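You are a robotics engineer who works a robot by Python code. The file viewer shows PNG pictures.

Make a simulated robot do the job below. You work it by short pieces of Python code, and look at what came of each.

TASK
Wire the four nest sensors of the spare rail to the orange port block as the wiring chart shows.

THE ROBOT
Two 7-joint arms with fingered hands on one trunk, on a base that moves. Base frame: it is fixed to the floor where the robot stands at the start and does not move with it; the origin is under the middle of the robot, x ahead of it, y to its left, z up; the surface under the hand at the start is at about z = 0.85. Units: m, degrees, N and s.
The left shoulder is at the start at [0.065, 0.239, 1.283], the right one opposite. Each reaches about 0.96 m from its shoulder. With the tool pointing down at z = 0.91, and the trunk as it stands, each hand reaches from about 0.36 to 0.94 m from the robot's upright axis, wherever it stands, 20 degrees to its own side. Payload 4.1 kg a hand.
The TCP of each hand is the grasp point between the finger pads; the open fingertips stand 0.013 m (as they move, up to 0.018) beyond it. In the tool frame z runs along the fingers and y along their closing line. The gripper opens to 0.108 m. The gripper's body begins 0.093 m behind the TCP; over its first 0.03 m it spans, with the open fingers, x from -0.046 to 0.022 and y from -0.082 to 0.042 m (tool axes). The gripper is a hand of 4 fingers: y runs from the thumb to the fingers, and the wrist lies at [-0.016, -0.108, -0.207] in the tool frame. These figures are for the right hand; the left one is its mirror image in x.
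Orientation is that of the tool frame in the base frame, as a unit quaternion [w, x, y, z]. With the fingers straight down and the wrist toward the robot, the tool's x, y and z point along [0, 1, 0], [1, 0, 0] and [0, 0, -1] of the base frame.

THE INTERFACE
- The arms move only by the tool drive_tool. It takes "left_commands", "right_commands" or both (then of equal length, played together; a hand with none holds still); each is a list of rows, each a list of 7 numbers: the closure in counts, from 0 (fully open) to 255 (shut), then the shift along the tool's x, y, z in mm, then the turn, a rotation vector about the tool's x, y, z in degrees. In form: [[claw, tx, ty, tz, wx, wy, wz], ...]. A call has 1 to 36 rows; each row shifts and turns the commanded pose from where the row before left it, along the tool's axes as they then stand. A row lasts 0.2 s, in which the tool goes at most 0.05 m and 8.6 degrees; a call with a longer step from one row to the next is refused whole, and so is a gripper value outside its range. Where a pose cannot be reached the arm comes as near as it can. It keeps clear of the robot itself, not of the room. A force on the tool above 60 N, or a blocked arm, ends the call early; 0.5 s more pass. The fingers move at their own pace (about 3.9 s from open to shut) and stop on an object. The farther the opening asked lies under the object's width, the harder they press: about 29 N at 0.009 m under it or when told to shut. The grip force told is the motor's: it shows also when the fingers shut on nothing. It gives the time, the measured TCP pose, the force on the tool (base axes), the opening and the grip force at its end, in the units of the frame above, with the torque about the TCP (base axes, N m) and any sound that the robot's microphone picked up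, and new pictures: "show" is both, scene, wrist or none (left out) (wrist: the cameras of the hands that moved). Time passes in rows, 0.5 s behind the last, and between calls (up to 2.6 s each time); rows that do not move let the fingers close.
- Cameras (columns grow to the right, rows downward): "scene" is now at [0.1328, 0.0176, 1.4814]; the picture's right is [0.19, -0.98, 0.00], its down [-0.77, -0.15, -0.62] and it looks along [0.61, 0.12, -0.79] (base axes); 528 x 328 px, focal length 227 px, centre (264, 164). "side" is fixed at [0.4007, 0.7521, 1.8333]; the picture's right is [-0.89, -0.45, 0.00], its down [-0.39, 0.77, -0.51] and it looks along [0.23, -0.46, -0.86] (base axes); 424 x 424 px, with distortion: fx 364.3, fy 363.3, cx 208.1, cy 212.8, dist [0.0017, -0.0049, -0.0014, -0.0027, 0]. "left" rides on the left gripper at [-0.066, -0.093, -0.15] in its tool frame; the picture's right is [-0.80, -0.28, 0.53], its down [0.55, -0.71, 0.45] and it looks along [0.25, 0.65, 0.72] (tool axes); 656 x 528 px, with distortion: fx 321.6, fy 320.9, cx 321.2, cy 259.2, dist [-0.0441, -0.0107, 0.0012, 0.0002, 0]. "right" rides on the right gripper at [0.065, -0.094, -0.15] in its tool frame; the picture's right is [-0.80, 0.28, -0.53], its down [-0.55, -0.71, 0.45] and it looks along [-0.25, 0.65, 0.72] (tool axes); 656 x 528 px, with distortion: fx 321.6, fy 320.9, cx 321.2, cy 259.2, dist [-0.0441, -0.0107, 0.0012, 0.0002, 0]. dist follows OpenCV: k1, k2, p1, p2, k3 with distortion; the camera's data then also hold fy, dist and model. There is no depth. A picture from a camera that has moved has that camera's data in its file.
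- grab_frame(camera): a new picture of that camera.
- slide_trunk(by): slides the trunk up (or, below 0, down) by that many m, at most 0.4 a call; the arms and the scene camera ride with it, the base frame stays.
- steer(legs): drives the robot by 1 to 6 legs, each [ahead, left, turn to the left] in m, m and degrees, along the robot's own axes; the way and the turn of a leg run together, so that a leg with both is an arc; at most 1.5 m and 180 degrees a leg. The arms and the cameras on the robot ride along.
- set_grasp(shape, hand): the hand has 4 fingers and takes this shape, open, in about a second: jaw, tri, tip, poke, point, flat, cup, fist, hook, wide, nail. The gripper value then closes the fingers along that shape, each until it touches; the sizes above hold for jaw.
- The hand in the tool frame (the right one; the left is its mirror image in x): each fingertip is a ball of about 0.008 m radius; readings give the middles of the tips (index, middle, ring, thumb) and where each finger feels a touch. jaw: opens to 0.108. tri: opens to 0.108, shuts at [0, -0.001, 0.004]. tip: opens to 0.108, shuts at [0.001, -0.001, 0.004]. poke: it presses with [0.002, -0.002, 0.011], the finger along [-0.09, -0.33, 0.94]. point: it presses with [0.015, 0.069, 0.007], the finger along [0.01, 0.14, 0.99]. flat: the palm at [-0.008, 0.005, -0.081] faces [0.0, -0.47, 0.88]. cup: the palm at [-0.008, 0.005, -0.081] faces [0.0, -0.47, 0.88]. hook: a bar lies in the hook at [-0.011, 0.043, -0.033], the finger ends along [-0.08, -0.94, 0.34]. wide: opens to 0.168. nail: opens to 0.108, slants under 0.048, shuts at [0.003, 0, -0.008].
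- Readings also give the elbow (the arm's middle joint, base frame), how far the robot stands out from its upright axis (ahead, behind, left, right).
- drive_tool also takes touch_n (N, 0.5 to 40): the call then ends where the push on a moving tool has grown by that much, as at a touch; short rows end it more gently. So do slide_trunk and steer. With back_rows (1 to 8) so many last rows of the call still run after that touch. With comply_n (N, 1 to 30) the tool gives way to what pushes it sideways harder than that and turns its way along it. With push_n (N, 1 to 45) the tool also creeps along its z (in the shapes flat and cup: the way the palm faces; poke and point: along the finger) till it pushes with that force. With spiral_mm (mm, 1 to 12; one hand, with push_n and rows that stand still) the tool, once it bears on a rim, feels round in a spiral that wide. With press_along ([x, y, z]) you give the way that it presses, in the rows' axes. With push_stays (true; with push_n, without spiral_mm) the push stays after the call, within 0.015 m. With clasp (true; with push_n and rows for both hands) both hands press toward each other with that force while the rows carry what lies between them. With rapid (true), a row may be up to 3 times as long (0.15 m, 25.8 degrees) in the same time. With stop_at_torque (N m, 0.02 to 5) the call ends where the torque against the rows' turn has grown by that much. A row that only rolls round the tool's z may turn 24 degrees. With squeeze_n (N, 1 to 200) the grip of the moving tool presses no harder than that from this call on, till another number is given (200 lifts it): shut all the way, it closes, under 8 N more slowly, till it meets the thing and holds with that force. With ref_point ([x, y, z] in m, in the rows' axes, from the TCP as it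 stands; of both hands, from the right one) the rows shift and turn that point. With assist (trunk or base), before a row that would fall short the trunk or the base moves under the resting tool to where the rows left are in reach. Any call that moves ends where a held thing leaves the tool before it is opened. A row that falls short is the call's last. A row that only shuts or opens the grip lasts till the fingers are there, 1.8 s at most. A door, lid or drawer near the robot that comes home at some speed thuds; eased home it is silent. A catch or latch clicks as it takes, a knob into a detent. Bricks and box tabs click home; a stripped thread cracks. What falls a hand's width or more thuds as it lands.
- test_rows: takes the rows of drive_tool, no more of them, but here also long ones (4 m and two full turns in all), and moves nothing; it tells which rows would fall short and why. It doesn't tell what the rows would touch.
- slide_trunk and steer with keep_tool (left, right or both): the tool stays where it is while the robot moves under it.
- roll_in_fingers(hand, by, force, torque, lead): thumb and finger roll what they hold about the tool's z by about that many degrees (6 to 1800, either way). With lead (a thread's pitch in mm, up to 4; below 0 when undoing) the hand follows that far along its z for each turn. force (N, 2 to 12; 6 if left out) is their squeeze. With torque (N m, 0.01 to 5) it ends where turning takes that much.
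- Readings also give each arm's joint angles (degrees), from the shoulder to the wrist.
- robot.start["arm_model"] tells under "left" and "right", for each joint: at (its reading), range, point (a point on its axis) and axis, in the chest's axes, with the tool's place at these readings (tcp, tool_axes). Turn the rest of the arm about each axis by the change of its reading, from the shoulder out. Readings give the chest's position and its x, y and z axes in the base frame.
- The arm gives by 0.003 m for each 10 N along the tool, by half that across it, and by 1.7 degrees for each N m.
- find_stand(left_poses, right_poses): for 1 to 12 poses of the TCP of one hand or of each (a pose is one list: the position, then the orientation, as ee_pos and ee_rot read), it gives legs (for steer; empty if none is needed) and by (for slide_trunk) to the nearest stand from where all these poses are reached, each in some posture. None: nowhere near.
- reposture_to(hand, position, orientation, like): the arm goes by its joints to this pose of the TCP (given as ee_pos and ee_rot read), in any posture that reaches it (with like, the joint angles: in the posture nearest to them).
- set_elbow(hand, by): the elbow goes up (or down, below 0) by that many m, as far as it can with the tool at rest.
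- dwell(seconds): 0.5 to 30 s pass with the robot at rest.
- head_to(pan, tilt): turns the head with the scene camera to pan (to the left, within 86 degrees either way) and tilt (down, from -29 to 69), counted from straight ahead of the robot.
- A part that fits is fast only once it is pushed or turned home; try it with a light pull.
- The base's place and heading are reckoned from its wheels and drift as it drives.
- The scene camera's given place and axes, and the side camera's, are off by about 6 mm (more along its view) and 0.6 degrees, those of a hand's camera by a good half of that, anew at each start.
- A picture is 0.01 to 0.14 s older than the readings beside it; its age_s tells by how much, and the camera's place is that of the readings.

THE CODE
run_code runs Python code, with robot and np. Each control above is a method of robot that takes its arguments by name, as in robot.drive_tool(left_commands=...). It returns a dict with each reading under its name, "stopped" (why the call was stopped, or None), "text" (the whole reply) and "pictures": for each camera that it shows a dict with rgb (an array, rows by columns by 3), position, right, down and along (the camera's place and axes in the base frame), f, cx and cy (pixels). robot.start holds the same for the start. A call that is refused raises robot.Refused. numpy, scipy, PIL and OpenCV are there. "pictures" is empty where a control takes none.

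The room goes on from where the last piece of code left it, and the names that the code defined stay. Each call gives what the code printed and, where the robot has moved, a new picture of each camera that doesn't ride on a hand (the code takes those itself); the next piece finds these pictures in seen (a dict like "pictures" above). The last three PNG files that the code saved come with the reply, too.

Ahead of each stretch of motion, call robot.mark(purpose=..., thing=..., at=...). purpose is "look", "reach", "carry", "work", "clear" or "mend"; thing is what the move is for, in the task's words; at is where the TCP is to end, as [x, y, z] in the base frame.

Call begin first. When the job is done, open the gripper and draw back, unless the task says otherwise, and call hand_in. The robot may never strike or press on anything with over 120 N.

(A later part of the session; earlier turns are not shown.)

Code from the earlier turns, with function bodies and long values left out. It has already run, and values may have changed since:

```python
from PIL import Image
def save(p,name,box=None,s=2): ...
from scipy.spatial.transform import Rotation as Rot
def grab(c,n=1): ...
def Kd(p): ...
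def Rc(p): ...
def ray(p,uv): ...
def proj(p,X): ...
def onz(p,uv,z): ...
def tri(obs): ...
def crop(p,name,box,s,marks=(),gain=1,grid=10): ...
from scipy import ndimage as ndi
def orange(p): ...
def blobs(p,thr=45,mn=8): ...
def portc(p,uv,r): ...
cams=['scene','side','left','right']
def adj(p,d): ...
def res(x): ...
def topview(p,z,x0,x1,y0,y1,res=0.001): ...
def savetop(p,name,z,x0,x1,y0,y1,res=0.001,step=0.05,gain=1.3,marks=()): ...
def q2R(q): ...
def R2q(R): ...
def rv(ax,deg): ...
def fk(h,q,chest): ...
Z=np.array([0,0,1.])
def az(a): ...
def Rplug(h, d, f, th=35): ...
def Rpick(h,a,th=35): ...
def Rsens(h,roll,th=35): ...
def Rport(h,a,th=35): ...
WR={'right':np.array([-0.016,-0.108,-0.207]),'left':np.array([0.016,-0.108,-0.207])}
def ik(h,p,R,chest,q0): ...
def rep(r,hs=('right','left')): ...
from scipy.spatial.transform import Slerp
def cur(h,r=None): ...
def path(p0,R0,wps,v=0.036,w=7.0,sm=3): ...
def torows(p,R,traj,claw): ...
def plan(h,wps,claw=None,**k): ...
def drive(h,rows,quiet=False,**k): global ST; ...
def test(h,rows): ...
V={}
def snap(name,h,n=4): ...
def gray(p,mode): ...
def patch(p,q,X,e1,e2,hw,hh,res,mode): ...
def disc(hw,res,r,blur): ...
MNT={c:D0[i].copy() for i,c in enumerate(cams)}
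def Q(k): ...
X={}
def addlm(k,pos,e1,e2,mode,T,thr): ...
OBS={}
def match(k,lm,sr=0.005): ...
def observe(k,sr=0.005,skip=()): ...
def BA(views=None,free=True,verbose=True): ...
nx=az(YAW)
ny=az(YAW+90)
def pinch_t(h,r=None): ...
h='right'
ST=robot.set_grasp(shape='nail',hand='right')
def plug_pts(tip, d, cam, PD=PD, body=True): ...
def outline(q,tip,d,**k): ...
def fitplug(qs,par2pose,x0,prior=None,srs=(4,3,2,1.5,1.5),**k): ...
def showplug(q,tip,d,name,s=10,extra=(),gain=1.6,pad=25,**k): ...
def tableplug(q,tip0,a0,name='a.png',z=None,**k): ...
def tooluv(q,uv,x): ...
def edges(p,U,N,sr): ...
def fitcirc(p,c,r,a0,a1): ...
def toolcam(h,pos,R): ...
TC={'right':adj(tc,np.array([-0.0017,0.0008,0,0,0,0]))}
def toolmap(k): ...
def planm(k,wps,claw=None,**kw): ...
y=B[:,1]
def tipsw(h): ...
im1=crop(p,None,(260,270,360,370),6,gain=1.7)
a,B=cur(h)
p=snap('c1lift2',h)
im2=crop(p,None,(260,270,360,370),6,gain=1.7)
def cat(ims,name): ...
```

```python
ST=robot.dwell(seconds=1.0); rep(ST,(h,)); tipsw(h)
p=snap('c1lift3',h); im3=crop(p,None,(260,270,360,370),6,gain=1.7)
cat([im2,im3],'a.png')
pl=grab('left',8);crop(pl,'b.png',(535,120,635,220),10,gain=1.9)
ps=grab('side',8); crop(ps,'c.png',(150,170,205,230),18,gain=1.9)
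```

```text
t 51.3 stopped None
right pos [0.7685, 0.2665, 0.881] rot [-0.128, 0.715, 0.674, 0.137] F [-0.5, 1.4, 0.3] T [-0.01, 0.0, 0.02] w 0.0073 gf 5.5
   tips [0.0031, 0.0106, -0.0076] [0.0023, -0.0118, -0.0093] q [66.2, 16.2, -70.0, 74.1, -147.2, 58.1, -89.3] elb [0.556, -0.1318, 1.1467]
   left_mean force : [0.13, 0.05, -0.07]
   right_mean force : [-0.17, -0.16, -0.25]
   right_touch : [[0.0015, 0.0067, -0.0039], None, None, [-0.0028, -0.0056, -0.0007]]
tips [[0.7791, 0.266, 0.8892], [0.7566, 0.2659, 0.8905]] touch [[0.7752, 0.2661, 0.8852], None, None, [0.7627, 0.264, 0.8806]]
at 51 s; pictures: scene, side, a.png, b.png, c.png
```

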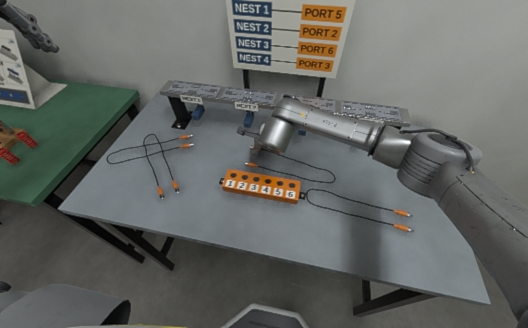

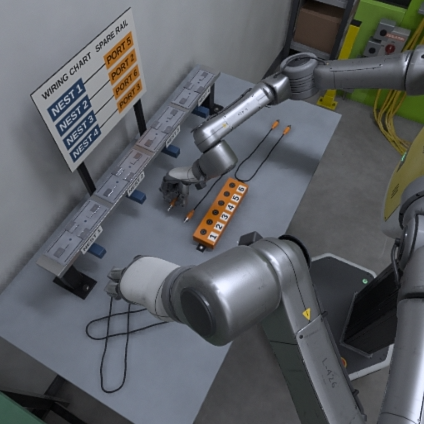

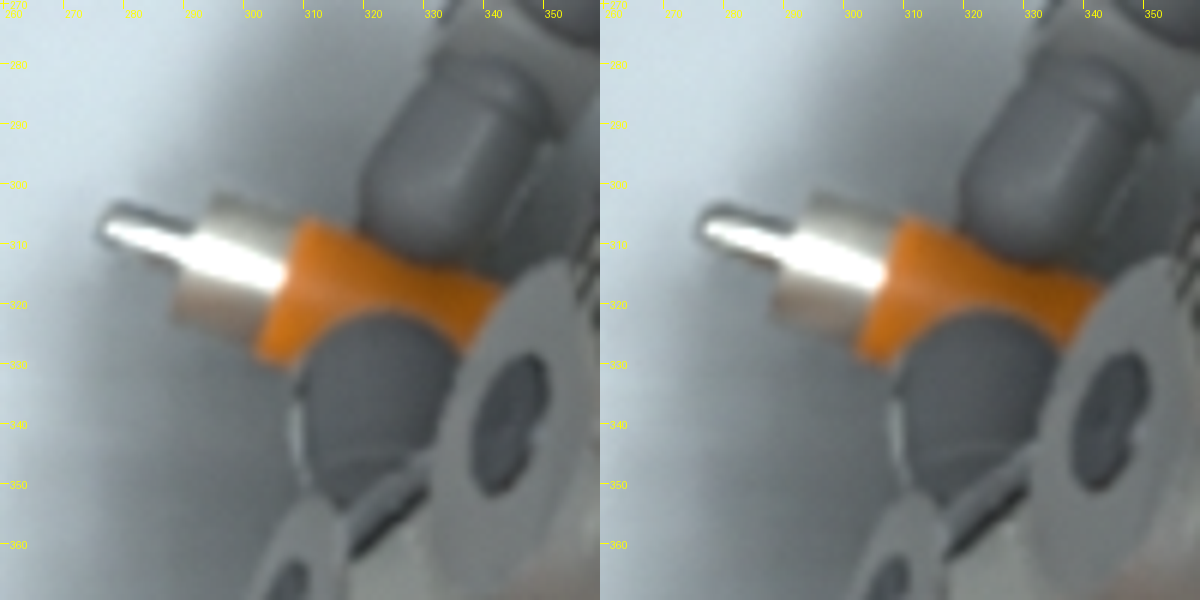

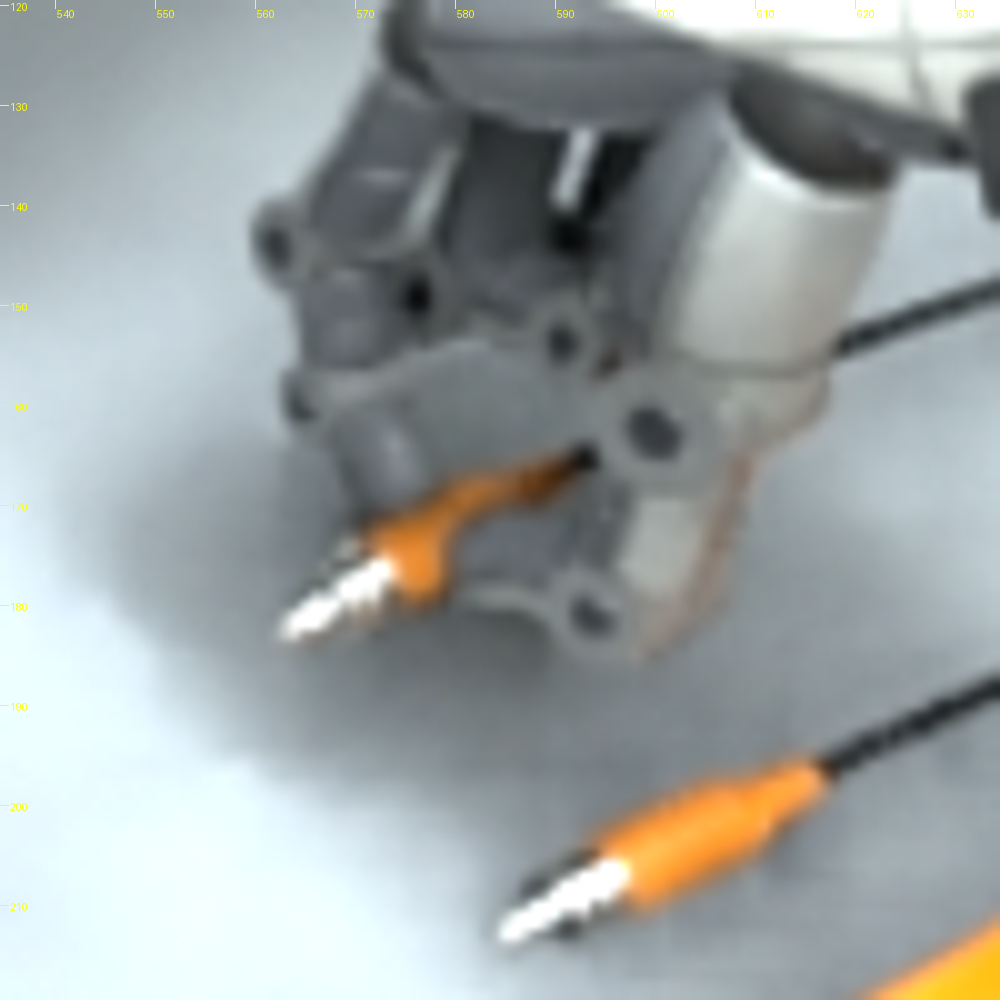

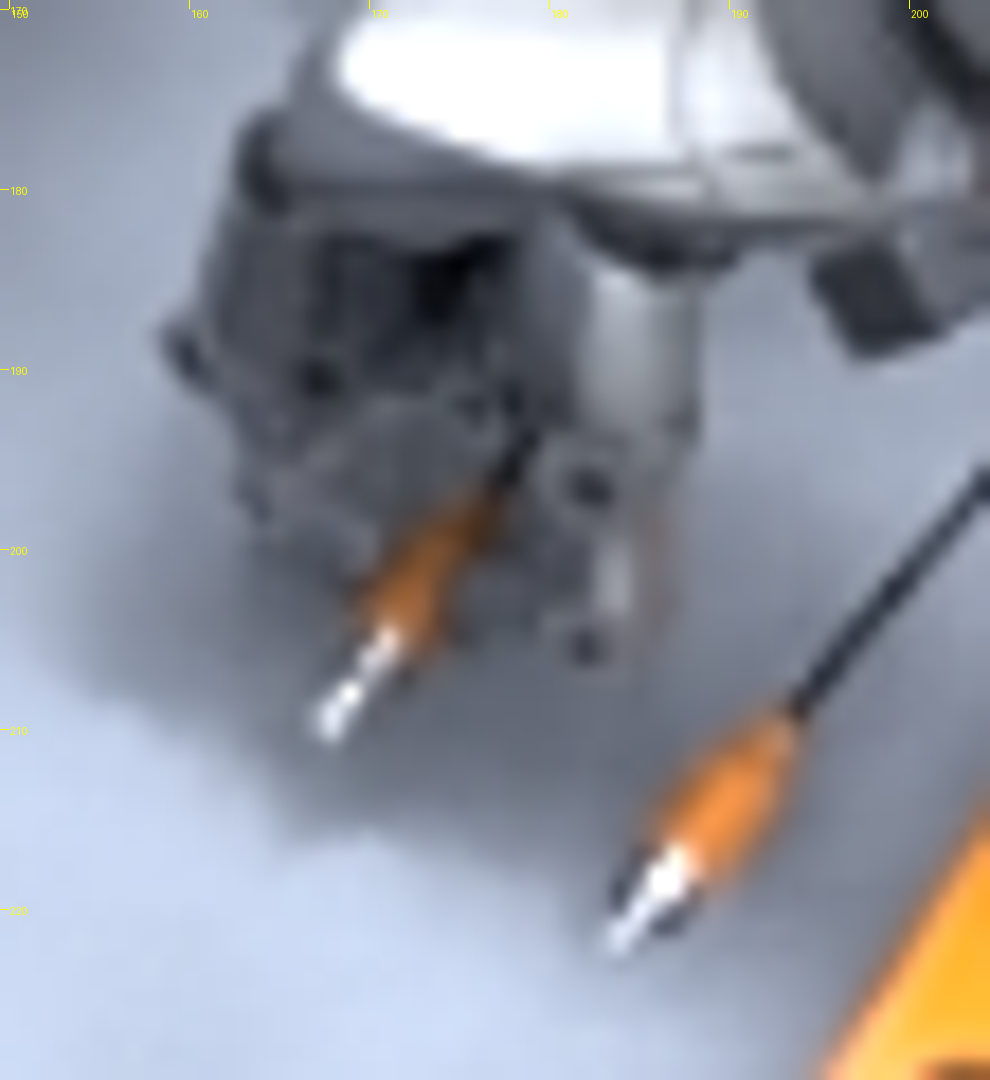

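```python
for k in ['c1grip','c1grip2','c1lift','c1lift3']: observe(k)
for v in ['c1down','c1grip']:
    uv=proj(Q(v),X['C2']);b=min(blobs(V[v]),key=lambda b:np.hypot(b[0]-uv[0],b[1]-uv[1]));OBS[v]['C2']=np.array(b[:2])
BA()
for k in ['P1','P6','S1','S3','S4','C2','LA2']: print(k,X[k].round(4))
for c in cams: print(c,(MNT[c][:3]*1000).round(1),np.degrees(MNT[c][3:]).round(2))
def sweep(k1,k2,box):
    out=[]
    for z in np.arange(0.845,0.867,0.002):
        a=topview(Q(k1),z,*box,res=0.0005).mean(2);b=topview(Q(k2),z,*box,res=0.0005).mean(2)
        a=a-ndi.gaussian_filter(a,12);b=b-ndi.gaussian_filter(b,12)
        out.append((round(z,3),round(float((a*b).sum()/np.sqrt((a*a).sum()*(b*b).sum())),3)))
    print(k1,k2,[(float(a),b) for a,b in out])
sweep('0left','0right',(0.675,0.76,-0.03,0.1));sweep('0side','2right',(0.675,0.76,-0.03,0.1));sweep('2scene','2left',(0.62,0.7,0.72,0.8))
for k in V:
    if V[k]['h']=='right' and 'st' in V[k]:
        a,B=cur('right',V[k]['st']);print(k,((V[k]['position']-a)@B).round(4),((Q(k)['position']-a)@B).round(4))
```

```text
0scene [-0.2 -0.2  0. ] [-0.03  0.02  0.01] n 19 rms 0.10 {}
2scene [0.2 0.3 0.1] [ 0.02  0.02 -0.05] n 20 rms 0.13 {}
0side [ 0.1 -0.3  0.2] [0.03 0.   0.01] n 20 rms 0.11 {}
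0left [-0.5 -0.1  0.7] [ 0.02 -0.03  0.05] n 27 rms 0.11 {}
2left [ 0.4  0.8 -0. ] [ 0.03 -0.05  0.05] n 17 rms 0.12 {}
0right [-0.5 -0.4  0.7] [ 0.03 -0.08  0.07] n 16 rms 0.09 {}
2right [ 0.9 -0.2  0.2] [-0.01 -0.06  0.  ] n 9 rms 0.16 {}
c1pre [ 0.  -1.2 -0.2] [-0.06  0.   -0.03] n 8 rms 0.05 {}
c1down [-1.  -0.2 -1.1] [-0.04  0.06 -0.07] n 4 rms 0.05 {}
c1nail [0.5 1.3 0.3] [ 0.04  0.04 -0.05] n 3 rms 0.03 {}
c1down2 [-0.6  0.1 -0.5] [-0.02  0.07  0.  ] n 2 rms 0.00 {}
c1down3 [-0.4  0.7  0.3] [0.04 0.02 0.01] n 1 rms 0.01 {}
c1grip [-0.  -0.9 -0.2] [-0.03 -0.04 -0.  ] n 6 rms 0.04 {}
c1grip2 [-0.6 -0.4 -0.2] [-0.02  0.03  0.01] n 1 rms 0.00 {}
c1lift [1.1 0.7 0.3] [ 0.04 -0.06 -0.02] n 1 rms 0.01 {}
c1lift3 [ 0.5  0.  -0. ] [-0.02 -0.03 -0.  ] n 3 rms 0.03 {}
P1 [0.6406 0.3109 0.8848]
P6 [0.6364 0.1209 0.8848]
S1 [0.8432 0.5116 0.9223]
S3 [0.8345 0.1117 0.9223]
S4 [ 0.8302 -0.0882  0.9223]
C2 [0.7107 0.2648 0.8622]
LA2 [0.8516 0.3329 0.9962]
scene [0.4 0.7 1.2] [-0.1   0.27 -0.29]
side [ 1.  -2.8  2.6] [0.2  0.03 0.07]
left [-0.4  2.4  2.2] [ 0.1  -0.16  0.21]
right [-0.6 -1.4 -1.5] [-0.12 -0.1  -0.18]
0left 0right [(0.845, -0.22), (0.847, -0.063), (0.849, 0.191), (0.851, 0.504), (0.853, 0.781), (0.855, 0.905), (0.857, 0.819), (0.859, 0.563), (0.861, 0.248), (0.863, -0.022), (0.865, -0.199), (0.867, -0.288)]
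0side 2right [(0.845, 0.184), (0.847, 0.382), (0.849, 0.581), (0.851, 0.756), (0.853, 0.88), (0.855, 0.928), (0.857, 0.891), (0.859, 0.771), (0.861, 0.589), (0.863, 0.373), (0.865, 0.158), (0.867, -0.031)]
2scene 2left [(0.845, -0.078), (0.847, 0.137), (0.849, 0.409), (0.851, 0.659), (0.853, 0.824), (0.855, 0.866), (0.857, 0.772), (0.859, 0.568), (0.861, 0.312), (0.863, 0.071), (0.865, -0.096), (0.867, -0.16)]
c1pre [ 0.0667 -0.095  -0.1481] [ 0.069  -0.0944 -0.1501]
c1down [ 0.0656 -0.0929 -0.1494] [ 0.0685 -0.0939 -0.1511]
c1grip [ 0.0657 -0.0952 -0.1501] [ 0.068  -0.0949 -0.152 ]
c1nail [ 0.0661 -0.0937 -0.1515] [ 0.0666 -0.0944 -0.1523]
c1down2 [ 0.0652 -0.0944 -0.1498] [ 0.0674 -0.0951 -0.1512]
c1down3 [ 0.0668 -0.0928 -0.1514] [ 0.0684 -0.0934 -0.152 ]
c1grip2 [ 0.0657 -0.0939 -0.1507] [ 0.0681 -0.0941 -0.1521]
c1lift [ 0.0667 -0.0942 -0.1504] [ 0.067  -0.0943 -0.1518]
c1lift2 [ 0.0657 -0.0943 -0.1504] [ 0.0673 -0.0945 -0.1518]
c1lift3 [ 0.0662 -0.0939 -0.1505] [ 0.0675 -0.0939 -0.1522]
at 51 s; pictures: none, as the robot has not moved
```

```python
ZP=0.8605
q=Q('c1grip2');tip,a1=tableplug(q,onz(q,(278,299),ZP),86.5,'b.png')
a,B=toolmap('c1grip2');tt=B.T@(tip-a);dt=B.T@az(a1)
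pt=pinch_t(h,V['c1grip2']['st']); s_=(tt-pt)@dt; c_=tt-s_*dt
print('tip tool',tt.round(4),dt.round(3),'s',s_,'axis pt',c_.round(4),'pinch',pt,'world offs',(B@(c_-pt)).round(4))
for k in ['c1pre','c1down','c1grip','c1nail','c1down3','c1grip2','c1lift3']:
    a,B=toolmap(k);a2,B2=cur(h,V[k]['st']);print(k,((a-a2)*1000).round(1),np.degrees(Rot.from_matrix(B@B2.T).as_rotvec()).round(2))
```

```text
plug tip [0.7715 0.2929 0.8605] az 83.0 rms 0.29
tip tool [0.0292 0.0007 0.0015] [0.927 0.06  0.37 ] s 0.02909031354408998 axis pt [ 0.0022 -0.001  -0.0092] pinch [ 0.0018  -0.0001  -0.00835] world offs [-0.0009  0.0001  0.001 ]
c1pre [0.4 0.9 0.1] [ 0.04  0.   -0.17]
c1down [1.4 0.3 1.1] [ 0.16 -0.2  -0.04]
c1grip [-0.3 -0.3  1.2] [ 0.26  0.01 -0.11]
c1nail [ 0.1 -1.5  1. ] [ 0.16 -0.03  0.04]
c1down3 [ 1.1 -0.   1.3] [ 0.16  0.04 -0.09]
c1grip2 [ 0.7 -0.2  1.4] [ 0.15 -0.04 -0.04]
c1lift3 [ 0.5 -1.   1.1] [ 0.18  0.04 -0.22]
at 51 s; pictures: b.png
```

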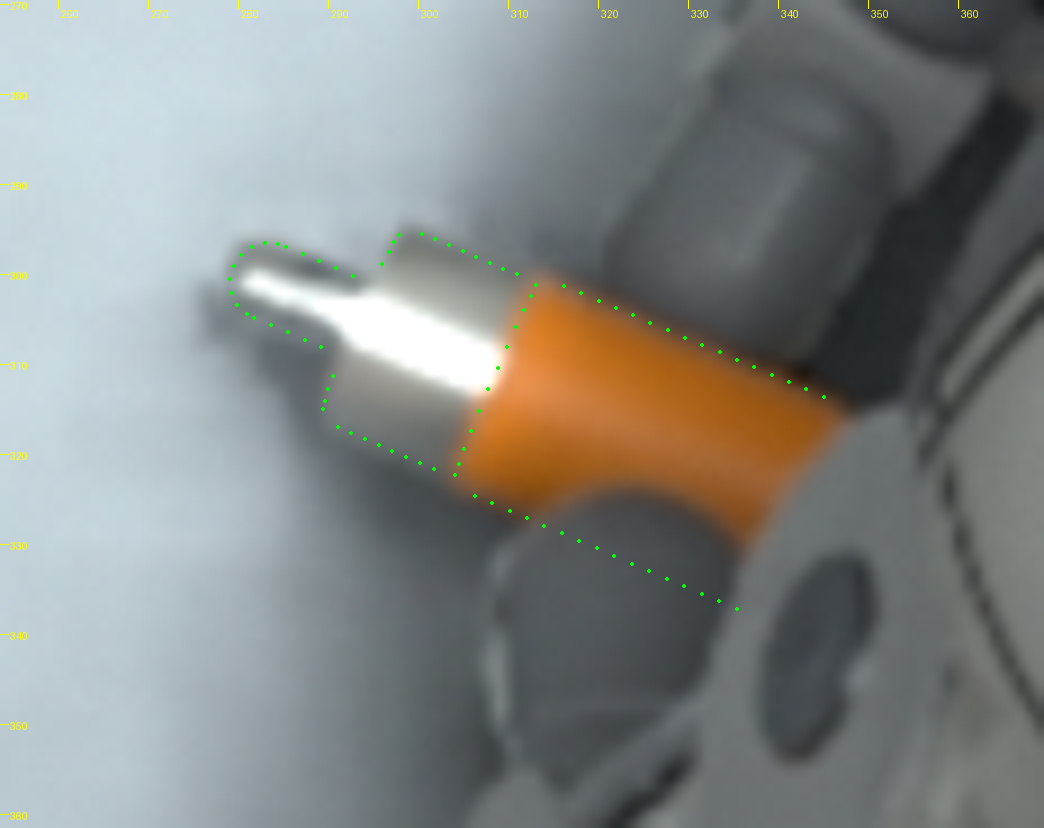

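```python
v=np.array([0.002,0,-0.008])-TC['right']['position'];v/=np.linalg.norm(v)
TC['right']['position']=TC['right']['position']+0.0035*v
def inhand(k,tt0,dt0,y0,name='a.png',sd=4.,srs=(3,2,1.5,1.2,1.2),uv=None,**kw):
    h=V[k]['h'];q=dict(TC[h],rgb=V[k]['rgb'])
    dt0=np.array(dt0)/np.linalg.norm(dt0);e1=np.cross(dt0,[0,1,0]);e1/=np.linalg.norm(e1);e2=np.cross(e1,dt0)
    if uv is not None:
        o,v=ray(q,uv);tt0=o+v*(y0+0.029*dt0[1]-o[1])/v[1]
    pt=pinch_t(h,V[k]['st'])
    def pp(x):
        d=dt0+np.radians(x[3])*e1+np.radians(x[4])*e2;return x[:3]/1000,d/np.linalg.norm(d)
    def prior(x):
        t,d=pp(x);c=t-((t-pt)@d)*d;return np.array([(c[1]-y0)/0.0003,x[3]/sd,x[4]/sd])*0.7
    x,e=fitplug([q],pp,np.r_[np.array(tt0)*1000,0,0],prior,srs=srs,**kw);t,d=pp(x);s=(t-pt)@d
    print('in hand tip',t.round(4),'d',d.round(3),'pitch %.1f yaw %.1f'%(np.degrees(np.arctan2(d[2],abs(d[0]))),np.degrees(np.arcsin(d[1]))),'s %.4f'%s,'axis off',(t-s*d-pt).round(4),'rms %.2f'%e)
    showplug(q,t,d,name,**kw);return t,d
tt,dt=inhand('c1lift3',tt,dt,0.0006,uv=(275.5,306.5))
def align(a,b):
    a=a/np.linalg.norm(a);b=b/np.linalg.norm(b);c=np.cross(a,b);n=np.linalg.norm(c)
    return np.eye(3) if n<1e-9 else Rot.from_rotvec(c/n*np.arctan2(n,a@b)).as_matrix()
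def goal(R0,tt,dt,tipw,dw):
    R=align(R0@dt,dw)@R0;return tipw-R@tt,R
tp,R=goal(Rsens(h,55,22),tt,dt,X['S3']-0.035*nx,nx)
a,B=toolmap('c1lift3');mid=(a+tp)/2+np.array([-0.02,0,0.025]);Rm=Slerp([0,1],Rot.from_matrix([B,R]))(0.5).as_matrix()
rows=planm('c1lift3',[(mid,Rm),(tp,R)],v=0.018,w=6)
test(h,rows);print(tp,'cam',tp+R@TC[h]['position'],'wrist',tp+R@WR[h])
print(ik(h,tp+0.045*nx,R,np.array(ST['chest position']),np.array(ST['right_joint angles'])))
```

```text
in hand tip [ 0.0259 -0.0003  0.0097] d [ 0.927 -0.031  0.374] pitch 22.0 yaw -1.8 s 0.0283 axis off [-0.003   0.0012  0.0076] rms 0.33
20 rows: every row is in reach
right fingertips at the last pose, as now bent (base frame): [[0.773, 0.101, 0.914], [0.741, 0.071, 0.952], [0.722, 0.074, 0.955], [0.772, 0.114, 0.933]]
[0.77191017 0.11396142 0.92233938] cam [0.77963958 0.03408241 1.0912053 ] wrist [0.68104607 0.02710533 1.11974438]
(array([  61.83301643,   32.6946694 ,  -62.56585555,   73.48326796,
       -113.80113836,   63.87940009,  -21.28066752]), np.float64(0.004298025526197023), array([[ 0.1803    , -0.0549    ,  1.2812    ],
       [ 0.19943012, -0.12512928,  1.29215432],
       [ 0.29715036, -0.16982046,  1.25152745],
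       [ 0.53863524, -0.24562832,  1.15778545],
       [ 0.62929348, -0.1856503 ,  1.13944394],
       [ 0.72585366,  0.02637435,  1.11977333],
       [ 0.74163216,  0.04012274,  1.06890801]]))
at 51 s; pictures: scene, side, a.png
```

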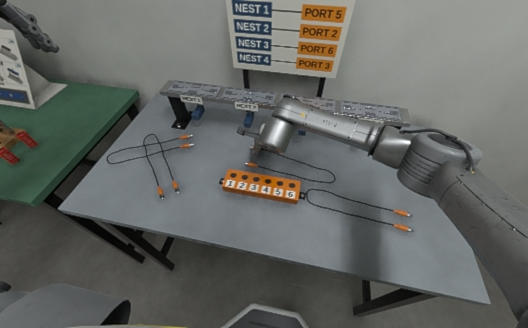

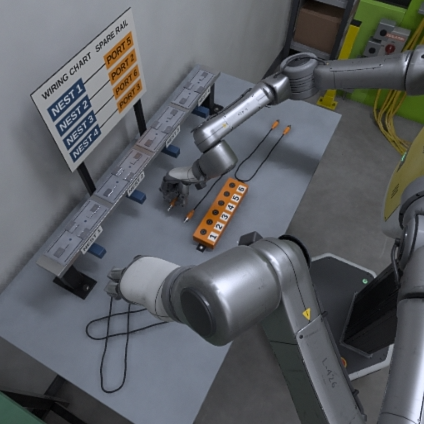

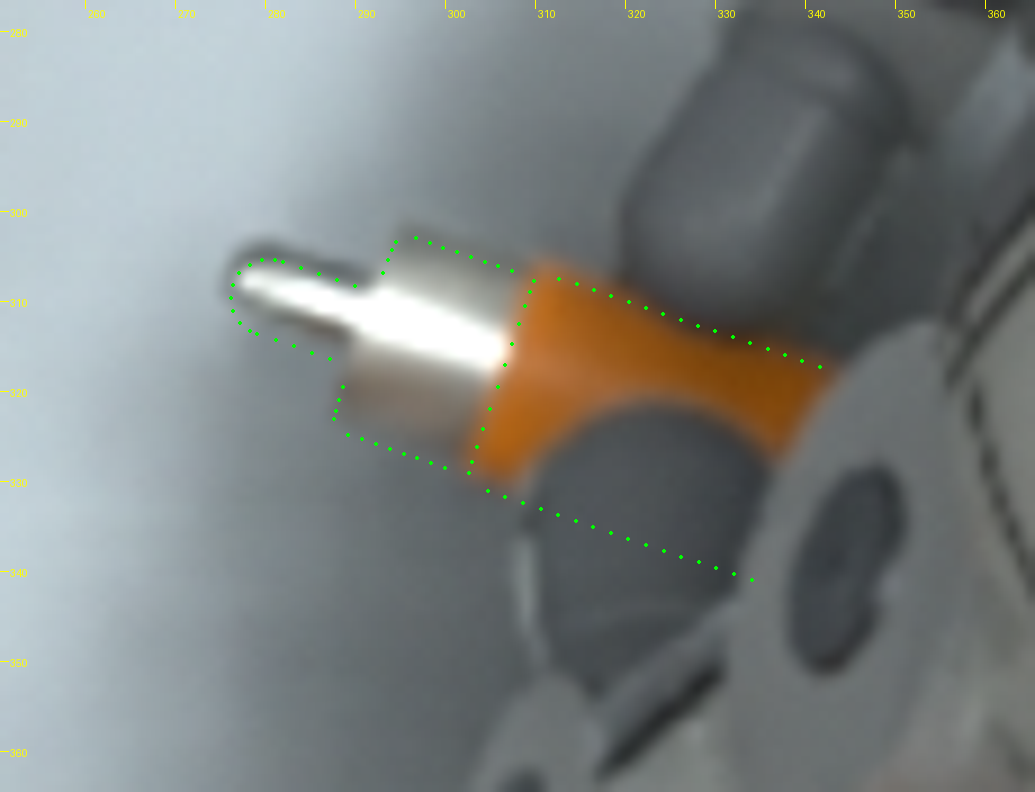

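```python
robot.mark(purpose='carry',thing='plug for the nest 3 sensor',at=list(map(float,tp)))
drive(h,rows);tipsw(h)
p=snap('s3pre',h,6); observe('s3pre'); BA(['s3pre'],free=False)
crop(p,'a.png',(0,0,656,528),2,gain=1.4,grid=50)
pl=snap('s3preL','left',10);observe('s3preL');BA(['s3preL'],free=False)
crop(pl,'b.png',(585,45,656,125),12,gain=1.9)
crop(p,'c.png',(190,250,360,370),7,gain=1.7)
```

```text
t 55.8 stopped None
right pos [0.7738, 0.1152, 0.9197] rot [-0.447, 0.872, -0.108, 0.167] F [-0.4, 0.1, -0.2] T [0.03, 0.04, -0.03] w 0.0066 gf 6.5
   tips [0.0028, 0.0123, -0.0071] [0.0023, -0.0118, -0.0093] q [45.6, 26.5, -38.9, 85.7, -132.9, 81.1, -25.0] elb [0.4856, -0.2398, 1.0634]
   right_touch : [[-0.0016, 0.0063, -0.0008], None, None, [-0.0028, -0.0055, -0.0019]]
   right joints allow a turn about the tool's z of : [210.0, -50.0]
tips [[0.7731, 0.1019, 0.9141], [0.7728, 0.1143, 0.9348]] touch [[0.7718, 0.1115, 0.9147], None, None, [0.7707, 0.1179, 0.9247]]
s3pre [-1.1  0.6 -1.2] [-0.11 -0.21 -0.06] n 7 rms 0.13 {}
s3preL [ 0.4  0.7 -0.1] [ 0.05 -0.05  0.05] n 11 rms 0.06 {}
at 56 s; pictures: scene, side, a.png, b.png, c.png
```

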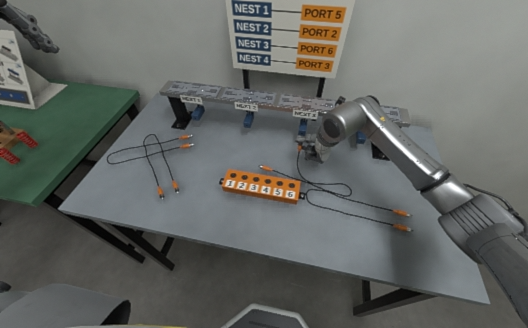

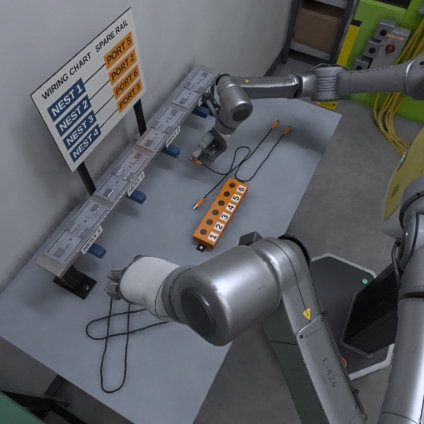

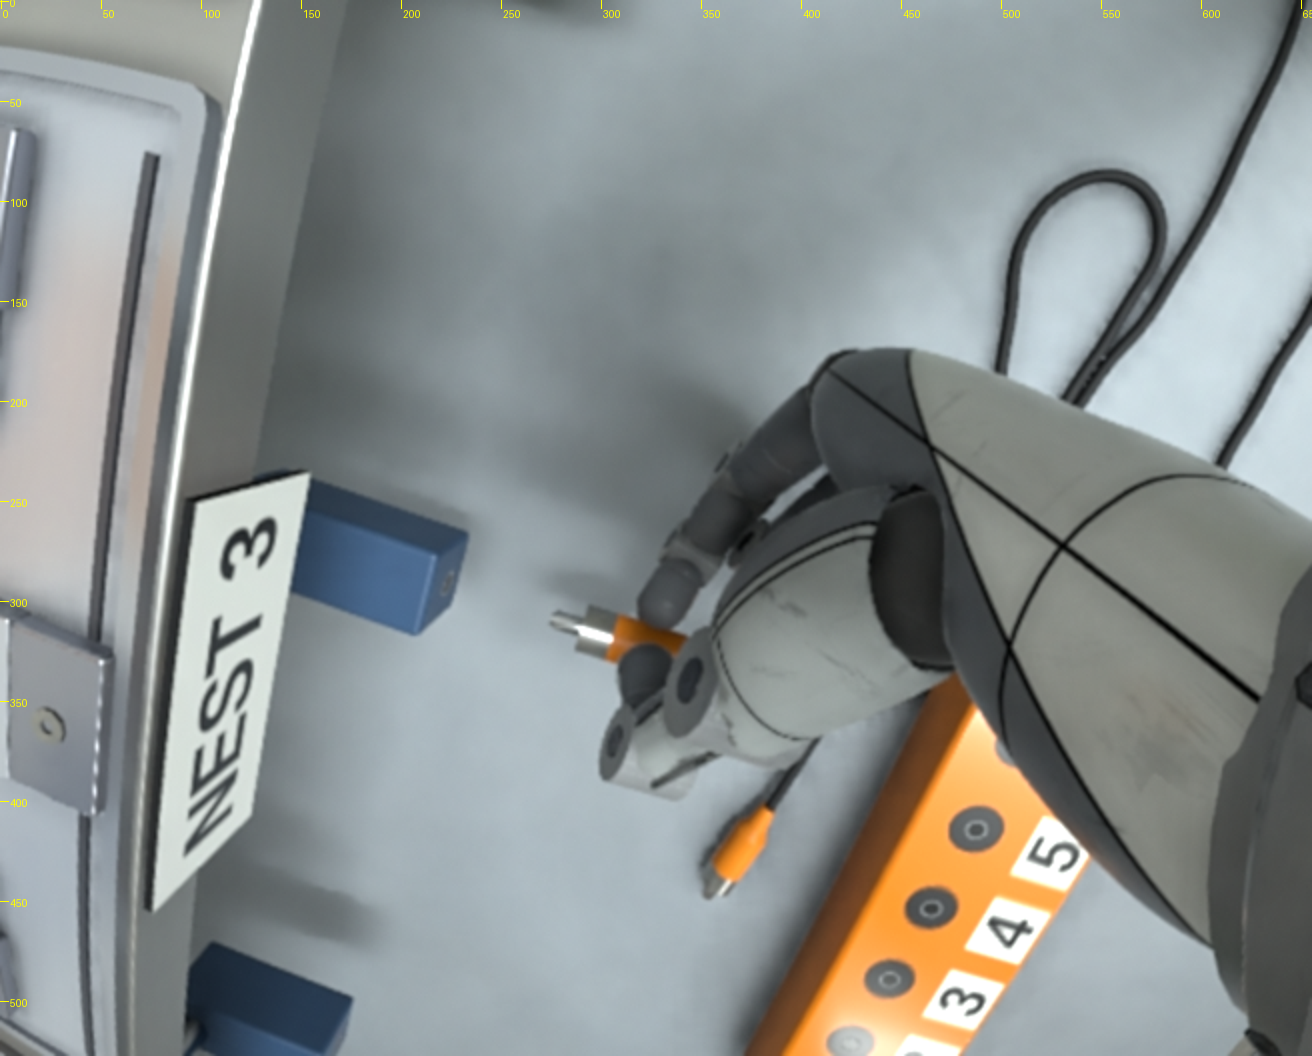

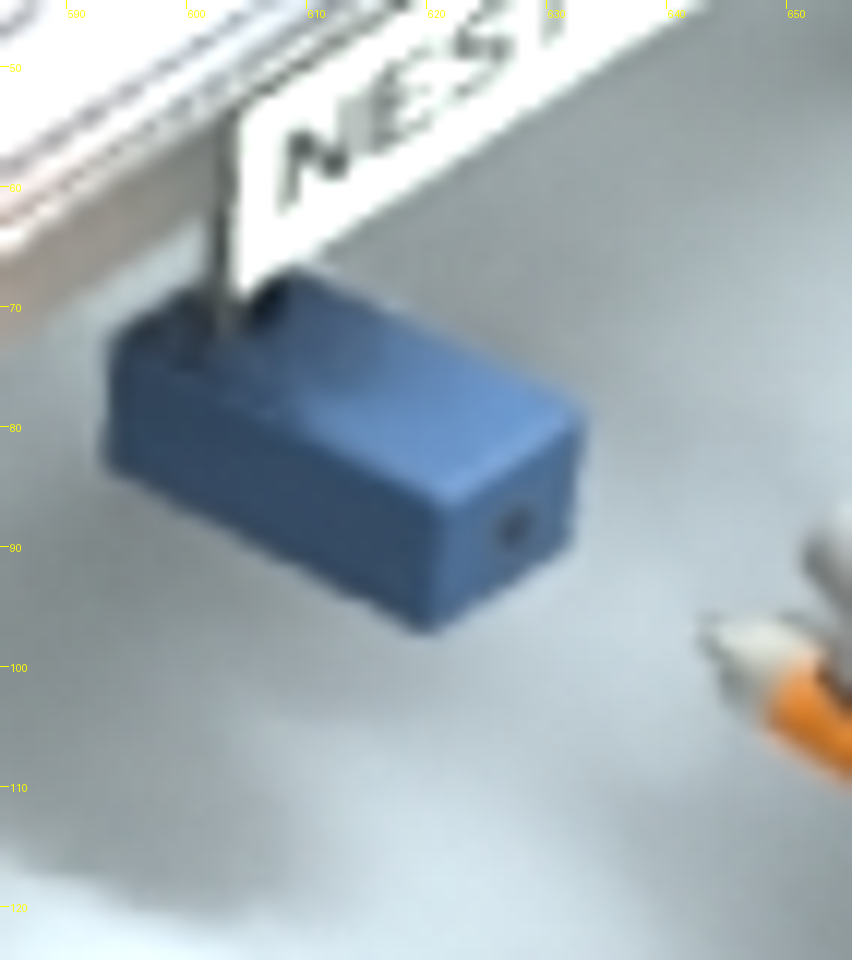

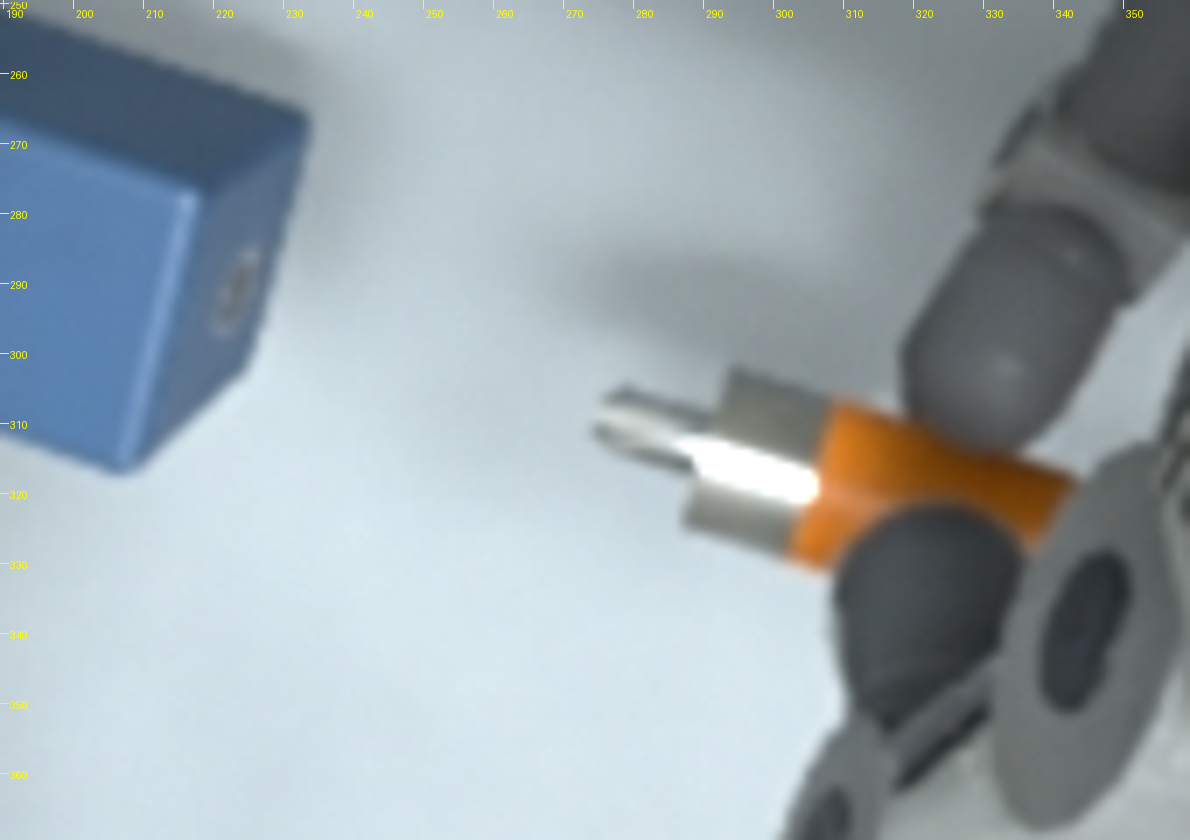

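```python
def outline(q,tip,d,**k):
    U=[];N=[];C=plug_pts(tip,d,np.array(q['position']),**k)
    for j,c in enumerate(C):
        uv=proj(q,c);t=np.gradient(uv,axis=0);t/=np.linalg.norm(t,axis=1,keepdims=True)+1e-9
        n=np.c_[-t[:,1],t[:,0]]
        inner=proj(q,tip+(((c-tip)@d)-(0.003 if j>=len(C)-4 else 0))[:,None]*d) if j<len(C)-3 else proj(q,c-0.003*d)
        n*=np.sign(((uv-inner)*n).sum(1))[:,None];U.append(uv);N.append(n)
    return np.vstack(U),np.vstack(N)
def edges(p,U,N,sr):
    a=np.asarray(p['rgb'],np.float32);lo=np.maximum(U.min(0).astype(int)-15,0);hi=U.max(0).astype(int)+15
    top=np.percentile(a[lo[1]:hi[1],lo[0]:hi[0],2],85)
    a=a*np.minimum(1,top/(a[...,2:3]+1e-3))/100;ts=np.arange(-sr-.5,sr+.51,.125)
    pts=(U[:,None,:]+ts[None,:,None]*N[:,None,:])
    pr=np.stack([ndi.map_coordinates(a[...,c],[pts[...,1],pts[...,0]],order=1,mode='nearest') for c in range(3)],-1)
    g=(pr[:,8:]-pr[:,:-8])
    if p.get('bg')=='orange':
        g=np.linalg.norm(g,axis=2)*(g[...,0]>0)
    else: g=np.maximum(g[...,2],0)
    g=ndi.gaussian_filter1d(g,3,axis=1,mode='nearest');t=ts[4:-4]
    i=g.argmax(1);ok=(i>0)&(i<len(t)-1)&(U[:,0]<a.shape[1]-1)&(U[:,0]>0)
    return U+t[i][:,None]*N,np.clip(g.max(1)/0.08,0,1)*ok*(g.max(1)>0.02)
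tt,dt=inhand('s3pre',tt,dt,0.0004,uv=(274,309))
a,B=toolmap('s3pre');tw=a+B@tt;dw=B@dt
def relS(t,d,k):
    e=t-X[k]; print('tip rel',k,'(along,left,up) mm',(np.array([e@nx,e@ny,e[2]])*1000).round(2),'dir',np.round([d@nx,d@ny,d[2]],3))
relS(tw,dw,'S3')
print(OBS['s3pre'].keys(),proj(Q('s3pre'),X['S3']))
ims=[showplug(Q('s3preL'),tw,dw,None,s=14,pad=12)]
for c in['scene','side']:
    snap('s3pre'+c,c,10);observe('s3pre'+c);BA(['s3pre'+c],free=False);ims.append(showplug(Q('s3pre'+c),tw,dw,None,s=16,pad=8))
cat(ims,'b.png')
```

```text
in hand tip [ 0.0269 -0.0013  0.0082] d [ 0.944 -0.057  0.325] pitch 19.0 yaw -3.3 s 0.0284 axis off [-0.0025  0.0001  0.0072] rms 0.31
tip rel S3 (along,left,up) mm [-32.23  -2.27   2.69] dir [ 0.998 -0.027  0.052]
dict_keys(['P3', 'N3', 'P4', 'N4', 'P5', 'LA3', 'LB3']) [222.97825883 291.51701931]
s3prescene [-0.1  0.2  0.2] [ 0.02  0.   -0.01] n 12 rms 0.05 {}
s3preside [ 0.1 -0.1  0.1] [0.02 0.   0.01] n 13 rms 0.04 {}
at 56 s; pictures: a.png, b.png
```

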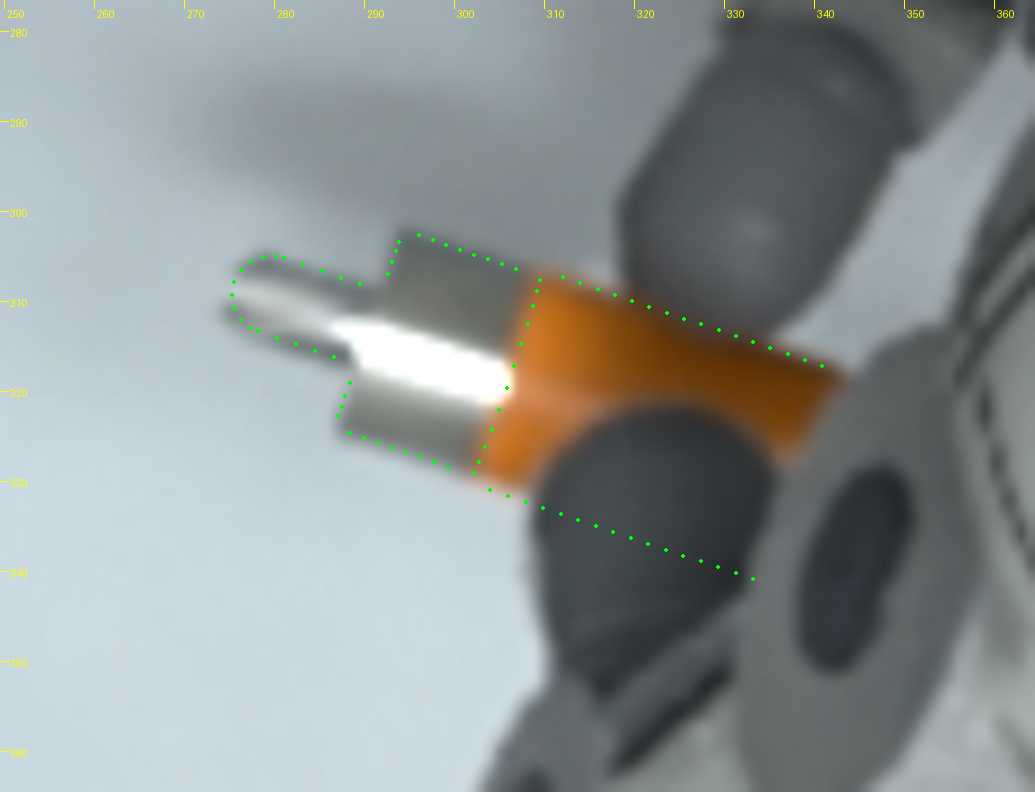

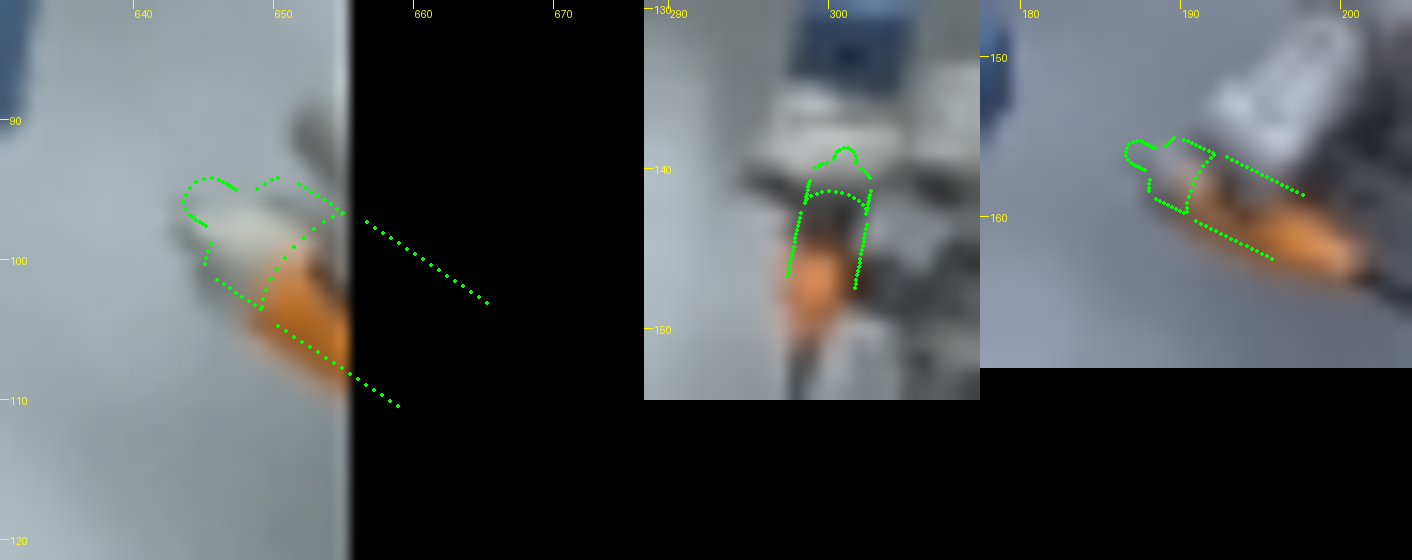

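```python
OBS['s3pre']['S3']=np.array([223.0,291.5])
for k in ['c1down2','c1down3','c1lift','s3preside']: OBS.pop(k,None)
BA()
for k in ['P1','P6','S1','S3','S4','C2','LA2']: print(k,X[k].round(4))
for c in cams: print(c,(MNT[c][:3]*1000).round(1),np.degrees(MNT[c][3:]).round(2))
def stereo(ks,tw,dw,name='b.png',srs=(2,1.5,1.2,1.2),sd=5,**kw):
    qs=[Q(k) for k in ks];e1=np.cross(dw,[0.3,0.8,0.5]);e1/=np.linalg.norm(e1);e2=np.cross(e1,dw)
    def pp(x):
        d=dw+np.radians(x[3])*e1+np.radians(x[4])*e2;return x[:3]/1000,d/np.linalg.norm(d)
    x,e=fitplug(qs,pp,np.r_[tw*1000,0,0],lambda x:x[3:]/sd*.7,srs=srs,**kw);t,d=pp(x)
    cat([showplug(q,t,d,None,s=7 if i==0 else 14,pad=10,**kw) for i,q in enumerate(qs)],name)
    a,B=toolmap(ks[0]);print('tool tip',(B.T@(t-a)).round(4),(B.T@d).round(3),'rms %.2f'%e);return t,d
a,B=toolmap('s3pre');tw=a+B@tt;dw=B@dt;v=tw-Q('s3pre')['position'];v/=np.linalg.norm(v)
tw,dw=stereo(['s3pre','s3preL'],tw+0.0035*v,dw);relS(tw,dw,'S3')
cat([showplug(Q('s3pre'+c),tw,dw,None,s=16,pad=8,extra=[proj(Q('s3pre'+c),tw-0.055*dw)]) for c in['scene','side']],'c.png')
```

```text
0scene [-0.2 -0.2 -0. ] [-0.04  0.02  0.01] n 19 rms 0.10 {}
2scene [0.2 0.2 0. ] [ 0.01  0.02 -0.05] n 20 rms 0.13 {}
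0side [ 0.1 -0.2  0.2] [0.03 0.   0.01] n 20 rms 0.10 {}
0left [-0.7 -0.3  0.7] [ 0.   -0.01  0.03] n 27 rms 0.11 {}
2left [0.4 0.7 0. ] [ 0.01 -0.03  0.03] n 17 rms 0.13 {'C2': [-0.5, -0.1]}
0right [-0.8 -0.   0.7] [ 0.07 -0.06  0.06] n 16 rms 0.09 {}
2right [0.7 0.1 0.1] [ 0.03 -0.05  0.  ] n 9 rms 0.16 {}
c1pre [ 0.1 -1.  -0.1] [-0.05  0.03 -0.01] n 8 rms 0.06 {}
c1down [-0.9 -0.1 -1. ] [-0.04  0.08 -0.06] n 4 rms 0.05 {}
c1nail [0.5 1.4 0.5] [ 0.04  0.05 -0.05] n 3 rms 0.03 {}
c1grip [ 0.1 -0.8 -0.1] [-0.03 -0.01  0.01] n 6 rms 0.04 {}
c1grip2 [-0.5 -0.2 -0.1] [-0.01  0.03  0.01] n 1 rms 0.00 {}
c1lift3 [0.5 0.2 0.1] [-0.01 -0.02 -0.  ] n 3 rms 0.03 {}
s3pre [-0.1  0.2 -0.6] [-0.08 -0.13 -0.04] n 8 rms 0.09 {}
s3preL [ 0.3  0.6 -0. ] [ 0.02 -0.04  0.03] n 11 rms 0.05 {}
s3prescene [-0.   0.2  0.1] [ 0.01 -0.   -0.01] n 12 rms 0.05 {}
P1 [0.64   0.3108 0.8845]
P6 [0.6358 0.1208 0.8845]
S1 [0.8428 0.5114 0.9222]
S3 [0.8338 0.1115 0.9222]
S4 [ 0.8293 -0.0884  0.9222]
C2 [0.7102 0.2647 0.862 ]
LA2 [0.851  0.3328 0.9961]
scene [0.2 1.6 1.1] [-0.11  0.26 -0.32]
side [ 1.1 -2.8  2.6] [0.21 0.01 0.05]
left [-0.   3.3  2. ] [ 0.07 -0.18  0.2 ]
right [-0.9 -0.8 -1.9] [-0.18 -0.16 -0.21]
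tool tip [ 0.0262 -0.0012  0.0099] [ 0.941 -0.093  0.325] rms 0.24
tip rel S3 (along,left,up) mm [-32.14  -0.77   1.48] dir [ 0.997 -0.006  0.082]
at 56 s; pictures: b.png, c.png
```

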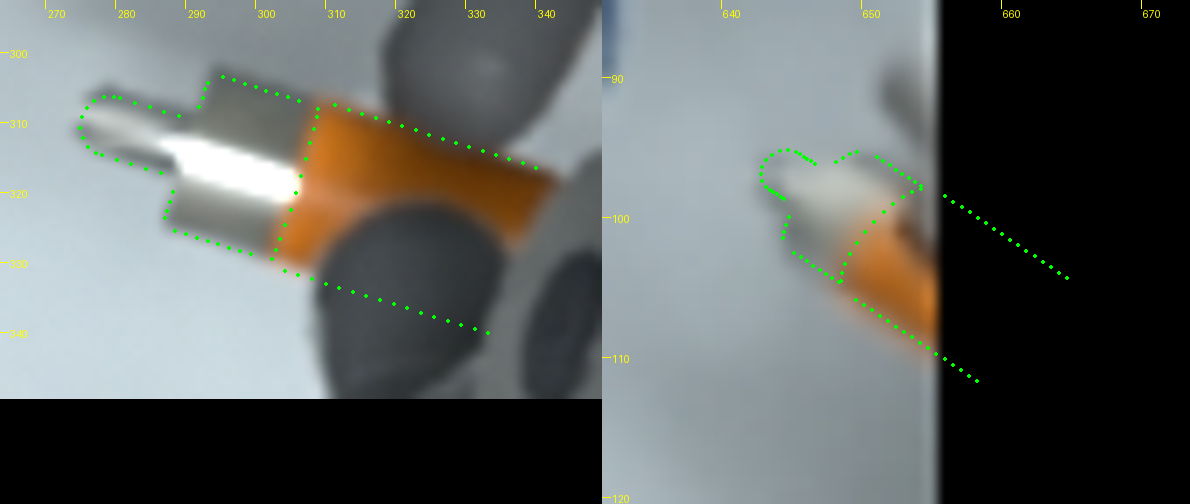

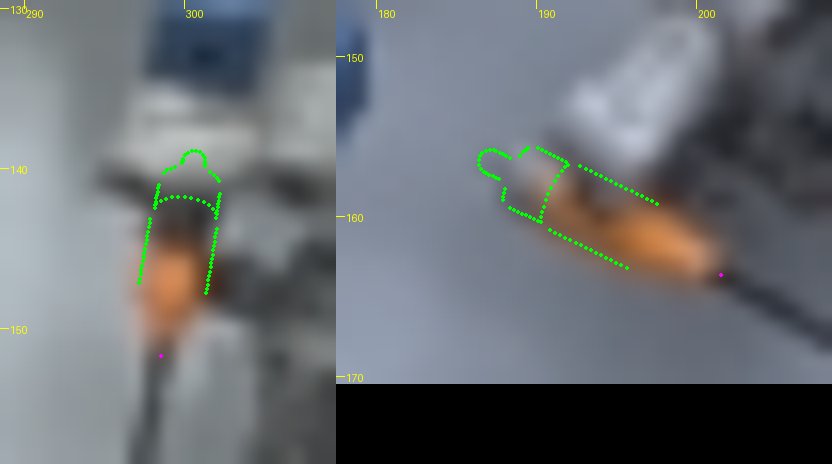

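```python
a,B=toolmap('s3pre');tt=B.T@(tw-a);dt=B.T@dw
tp,R=goal(B,tt,dt,X['S3']-0.004*nx,nx)
robot.mark(purpose='carry',thing='plug for the nest 3 sensor',at=list(map(float,tp)))
drive(h,planm('s3pre',[(tp,R)],v=0.008,sm=2));tipsw(h)
def look(k,c,n=6,**kw):
    p=snap(k,c,n);observe(k,**kw);BA([k],free=False);return p
look('s3b',h);look('s3bL','left',10)
a,B=toolmap('s3b');tw=a+B@tt;dw=B@dt;relS(tw,dw,'S3')
tw,dw=stereo(['s3b','s3bL'],tw,dw);relS(tw,dw,'S3')
cat([showplug(Q(k),tw,dw,None,s=s,pad=14,extra=[proj(Q(k),X['S3']),proj(Q(k),X['S3']-0.004*nx)]) for k,s in[('s3b',8),('s3bL',12)]],'a.png')
```

```text
t 57.5 stopped None
right pos [0.8029, 0.1136, 0.9196] rot [-0.446, 0.876, -0.127, 0.132] F [0.0, -0.7, 0.3] T [0.0, 0.03, 0.05] w 0.0061 gf 5.4
   tips [0.0028, 0.0123, -0.0071] [0.0023, -0.0118, -0.0093] q [49.4, 24.4, -37.7, 75.6, -128.2, 81.8, -30.1] elb [0.5038, -0.2199, 1.0788]
   right_touch : [[-0.0014, 0.0073, -0.0013], None, None, [-0.0034, -0.0058, -0.0005]]
   right joints allow a turn about the tool's z of : [240.0, -70.0]
tips [[0.8018, 0.1003, 0.9139], [0.8031, 0.1126, 0.9348]] touch [[0.8004, 0.1089, 0.9142], None, None, [0.8002, 0.1177, 0.9242]]
s3b [-0.2 -0.2  0.7] [ 0.02 -0.04 -0.02] n 7 rms 0.09 {}
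s3bL [ 0.7  0.2 -0.4] [0.05 0.   0.02] n 11 rms 0.12 {}
tip rel S3 (along,left,up) mm [-3.96 -0.   -0.86] dir [ 1.    -0.003 -0.002]
tool tip [ 0.0263 -0.0005  0.0107] [ 0.93  -0.053  0.363] rms 0.27
tip rel S3 (along,left,up) mm [-3.69  0.18 -1.88] dir [ 0.998  0.006 -0.057]
at 58 s; pictures: scene, side, b.png, a.png
```

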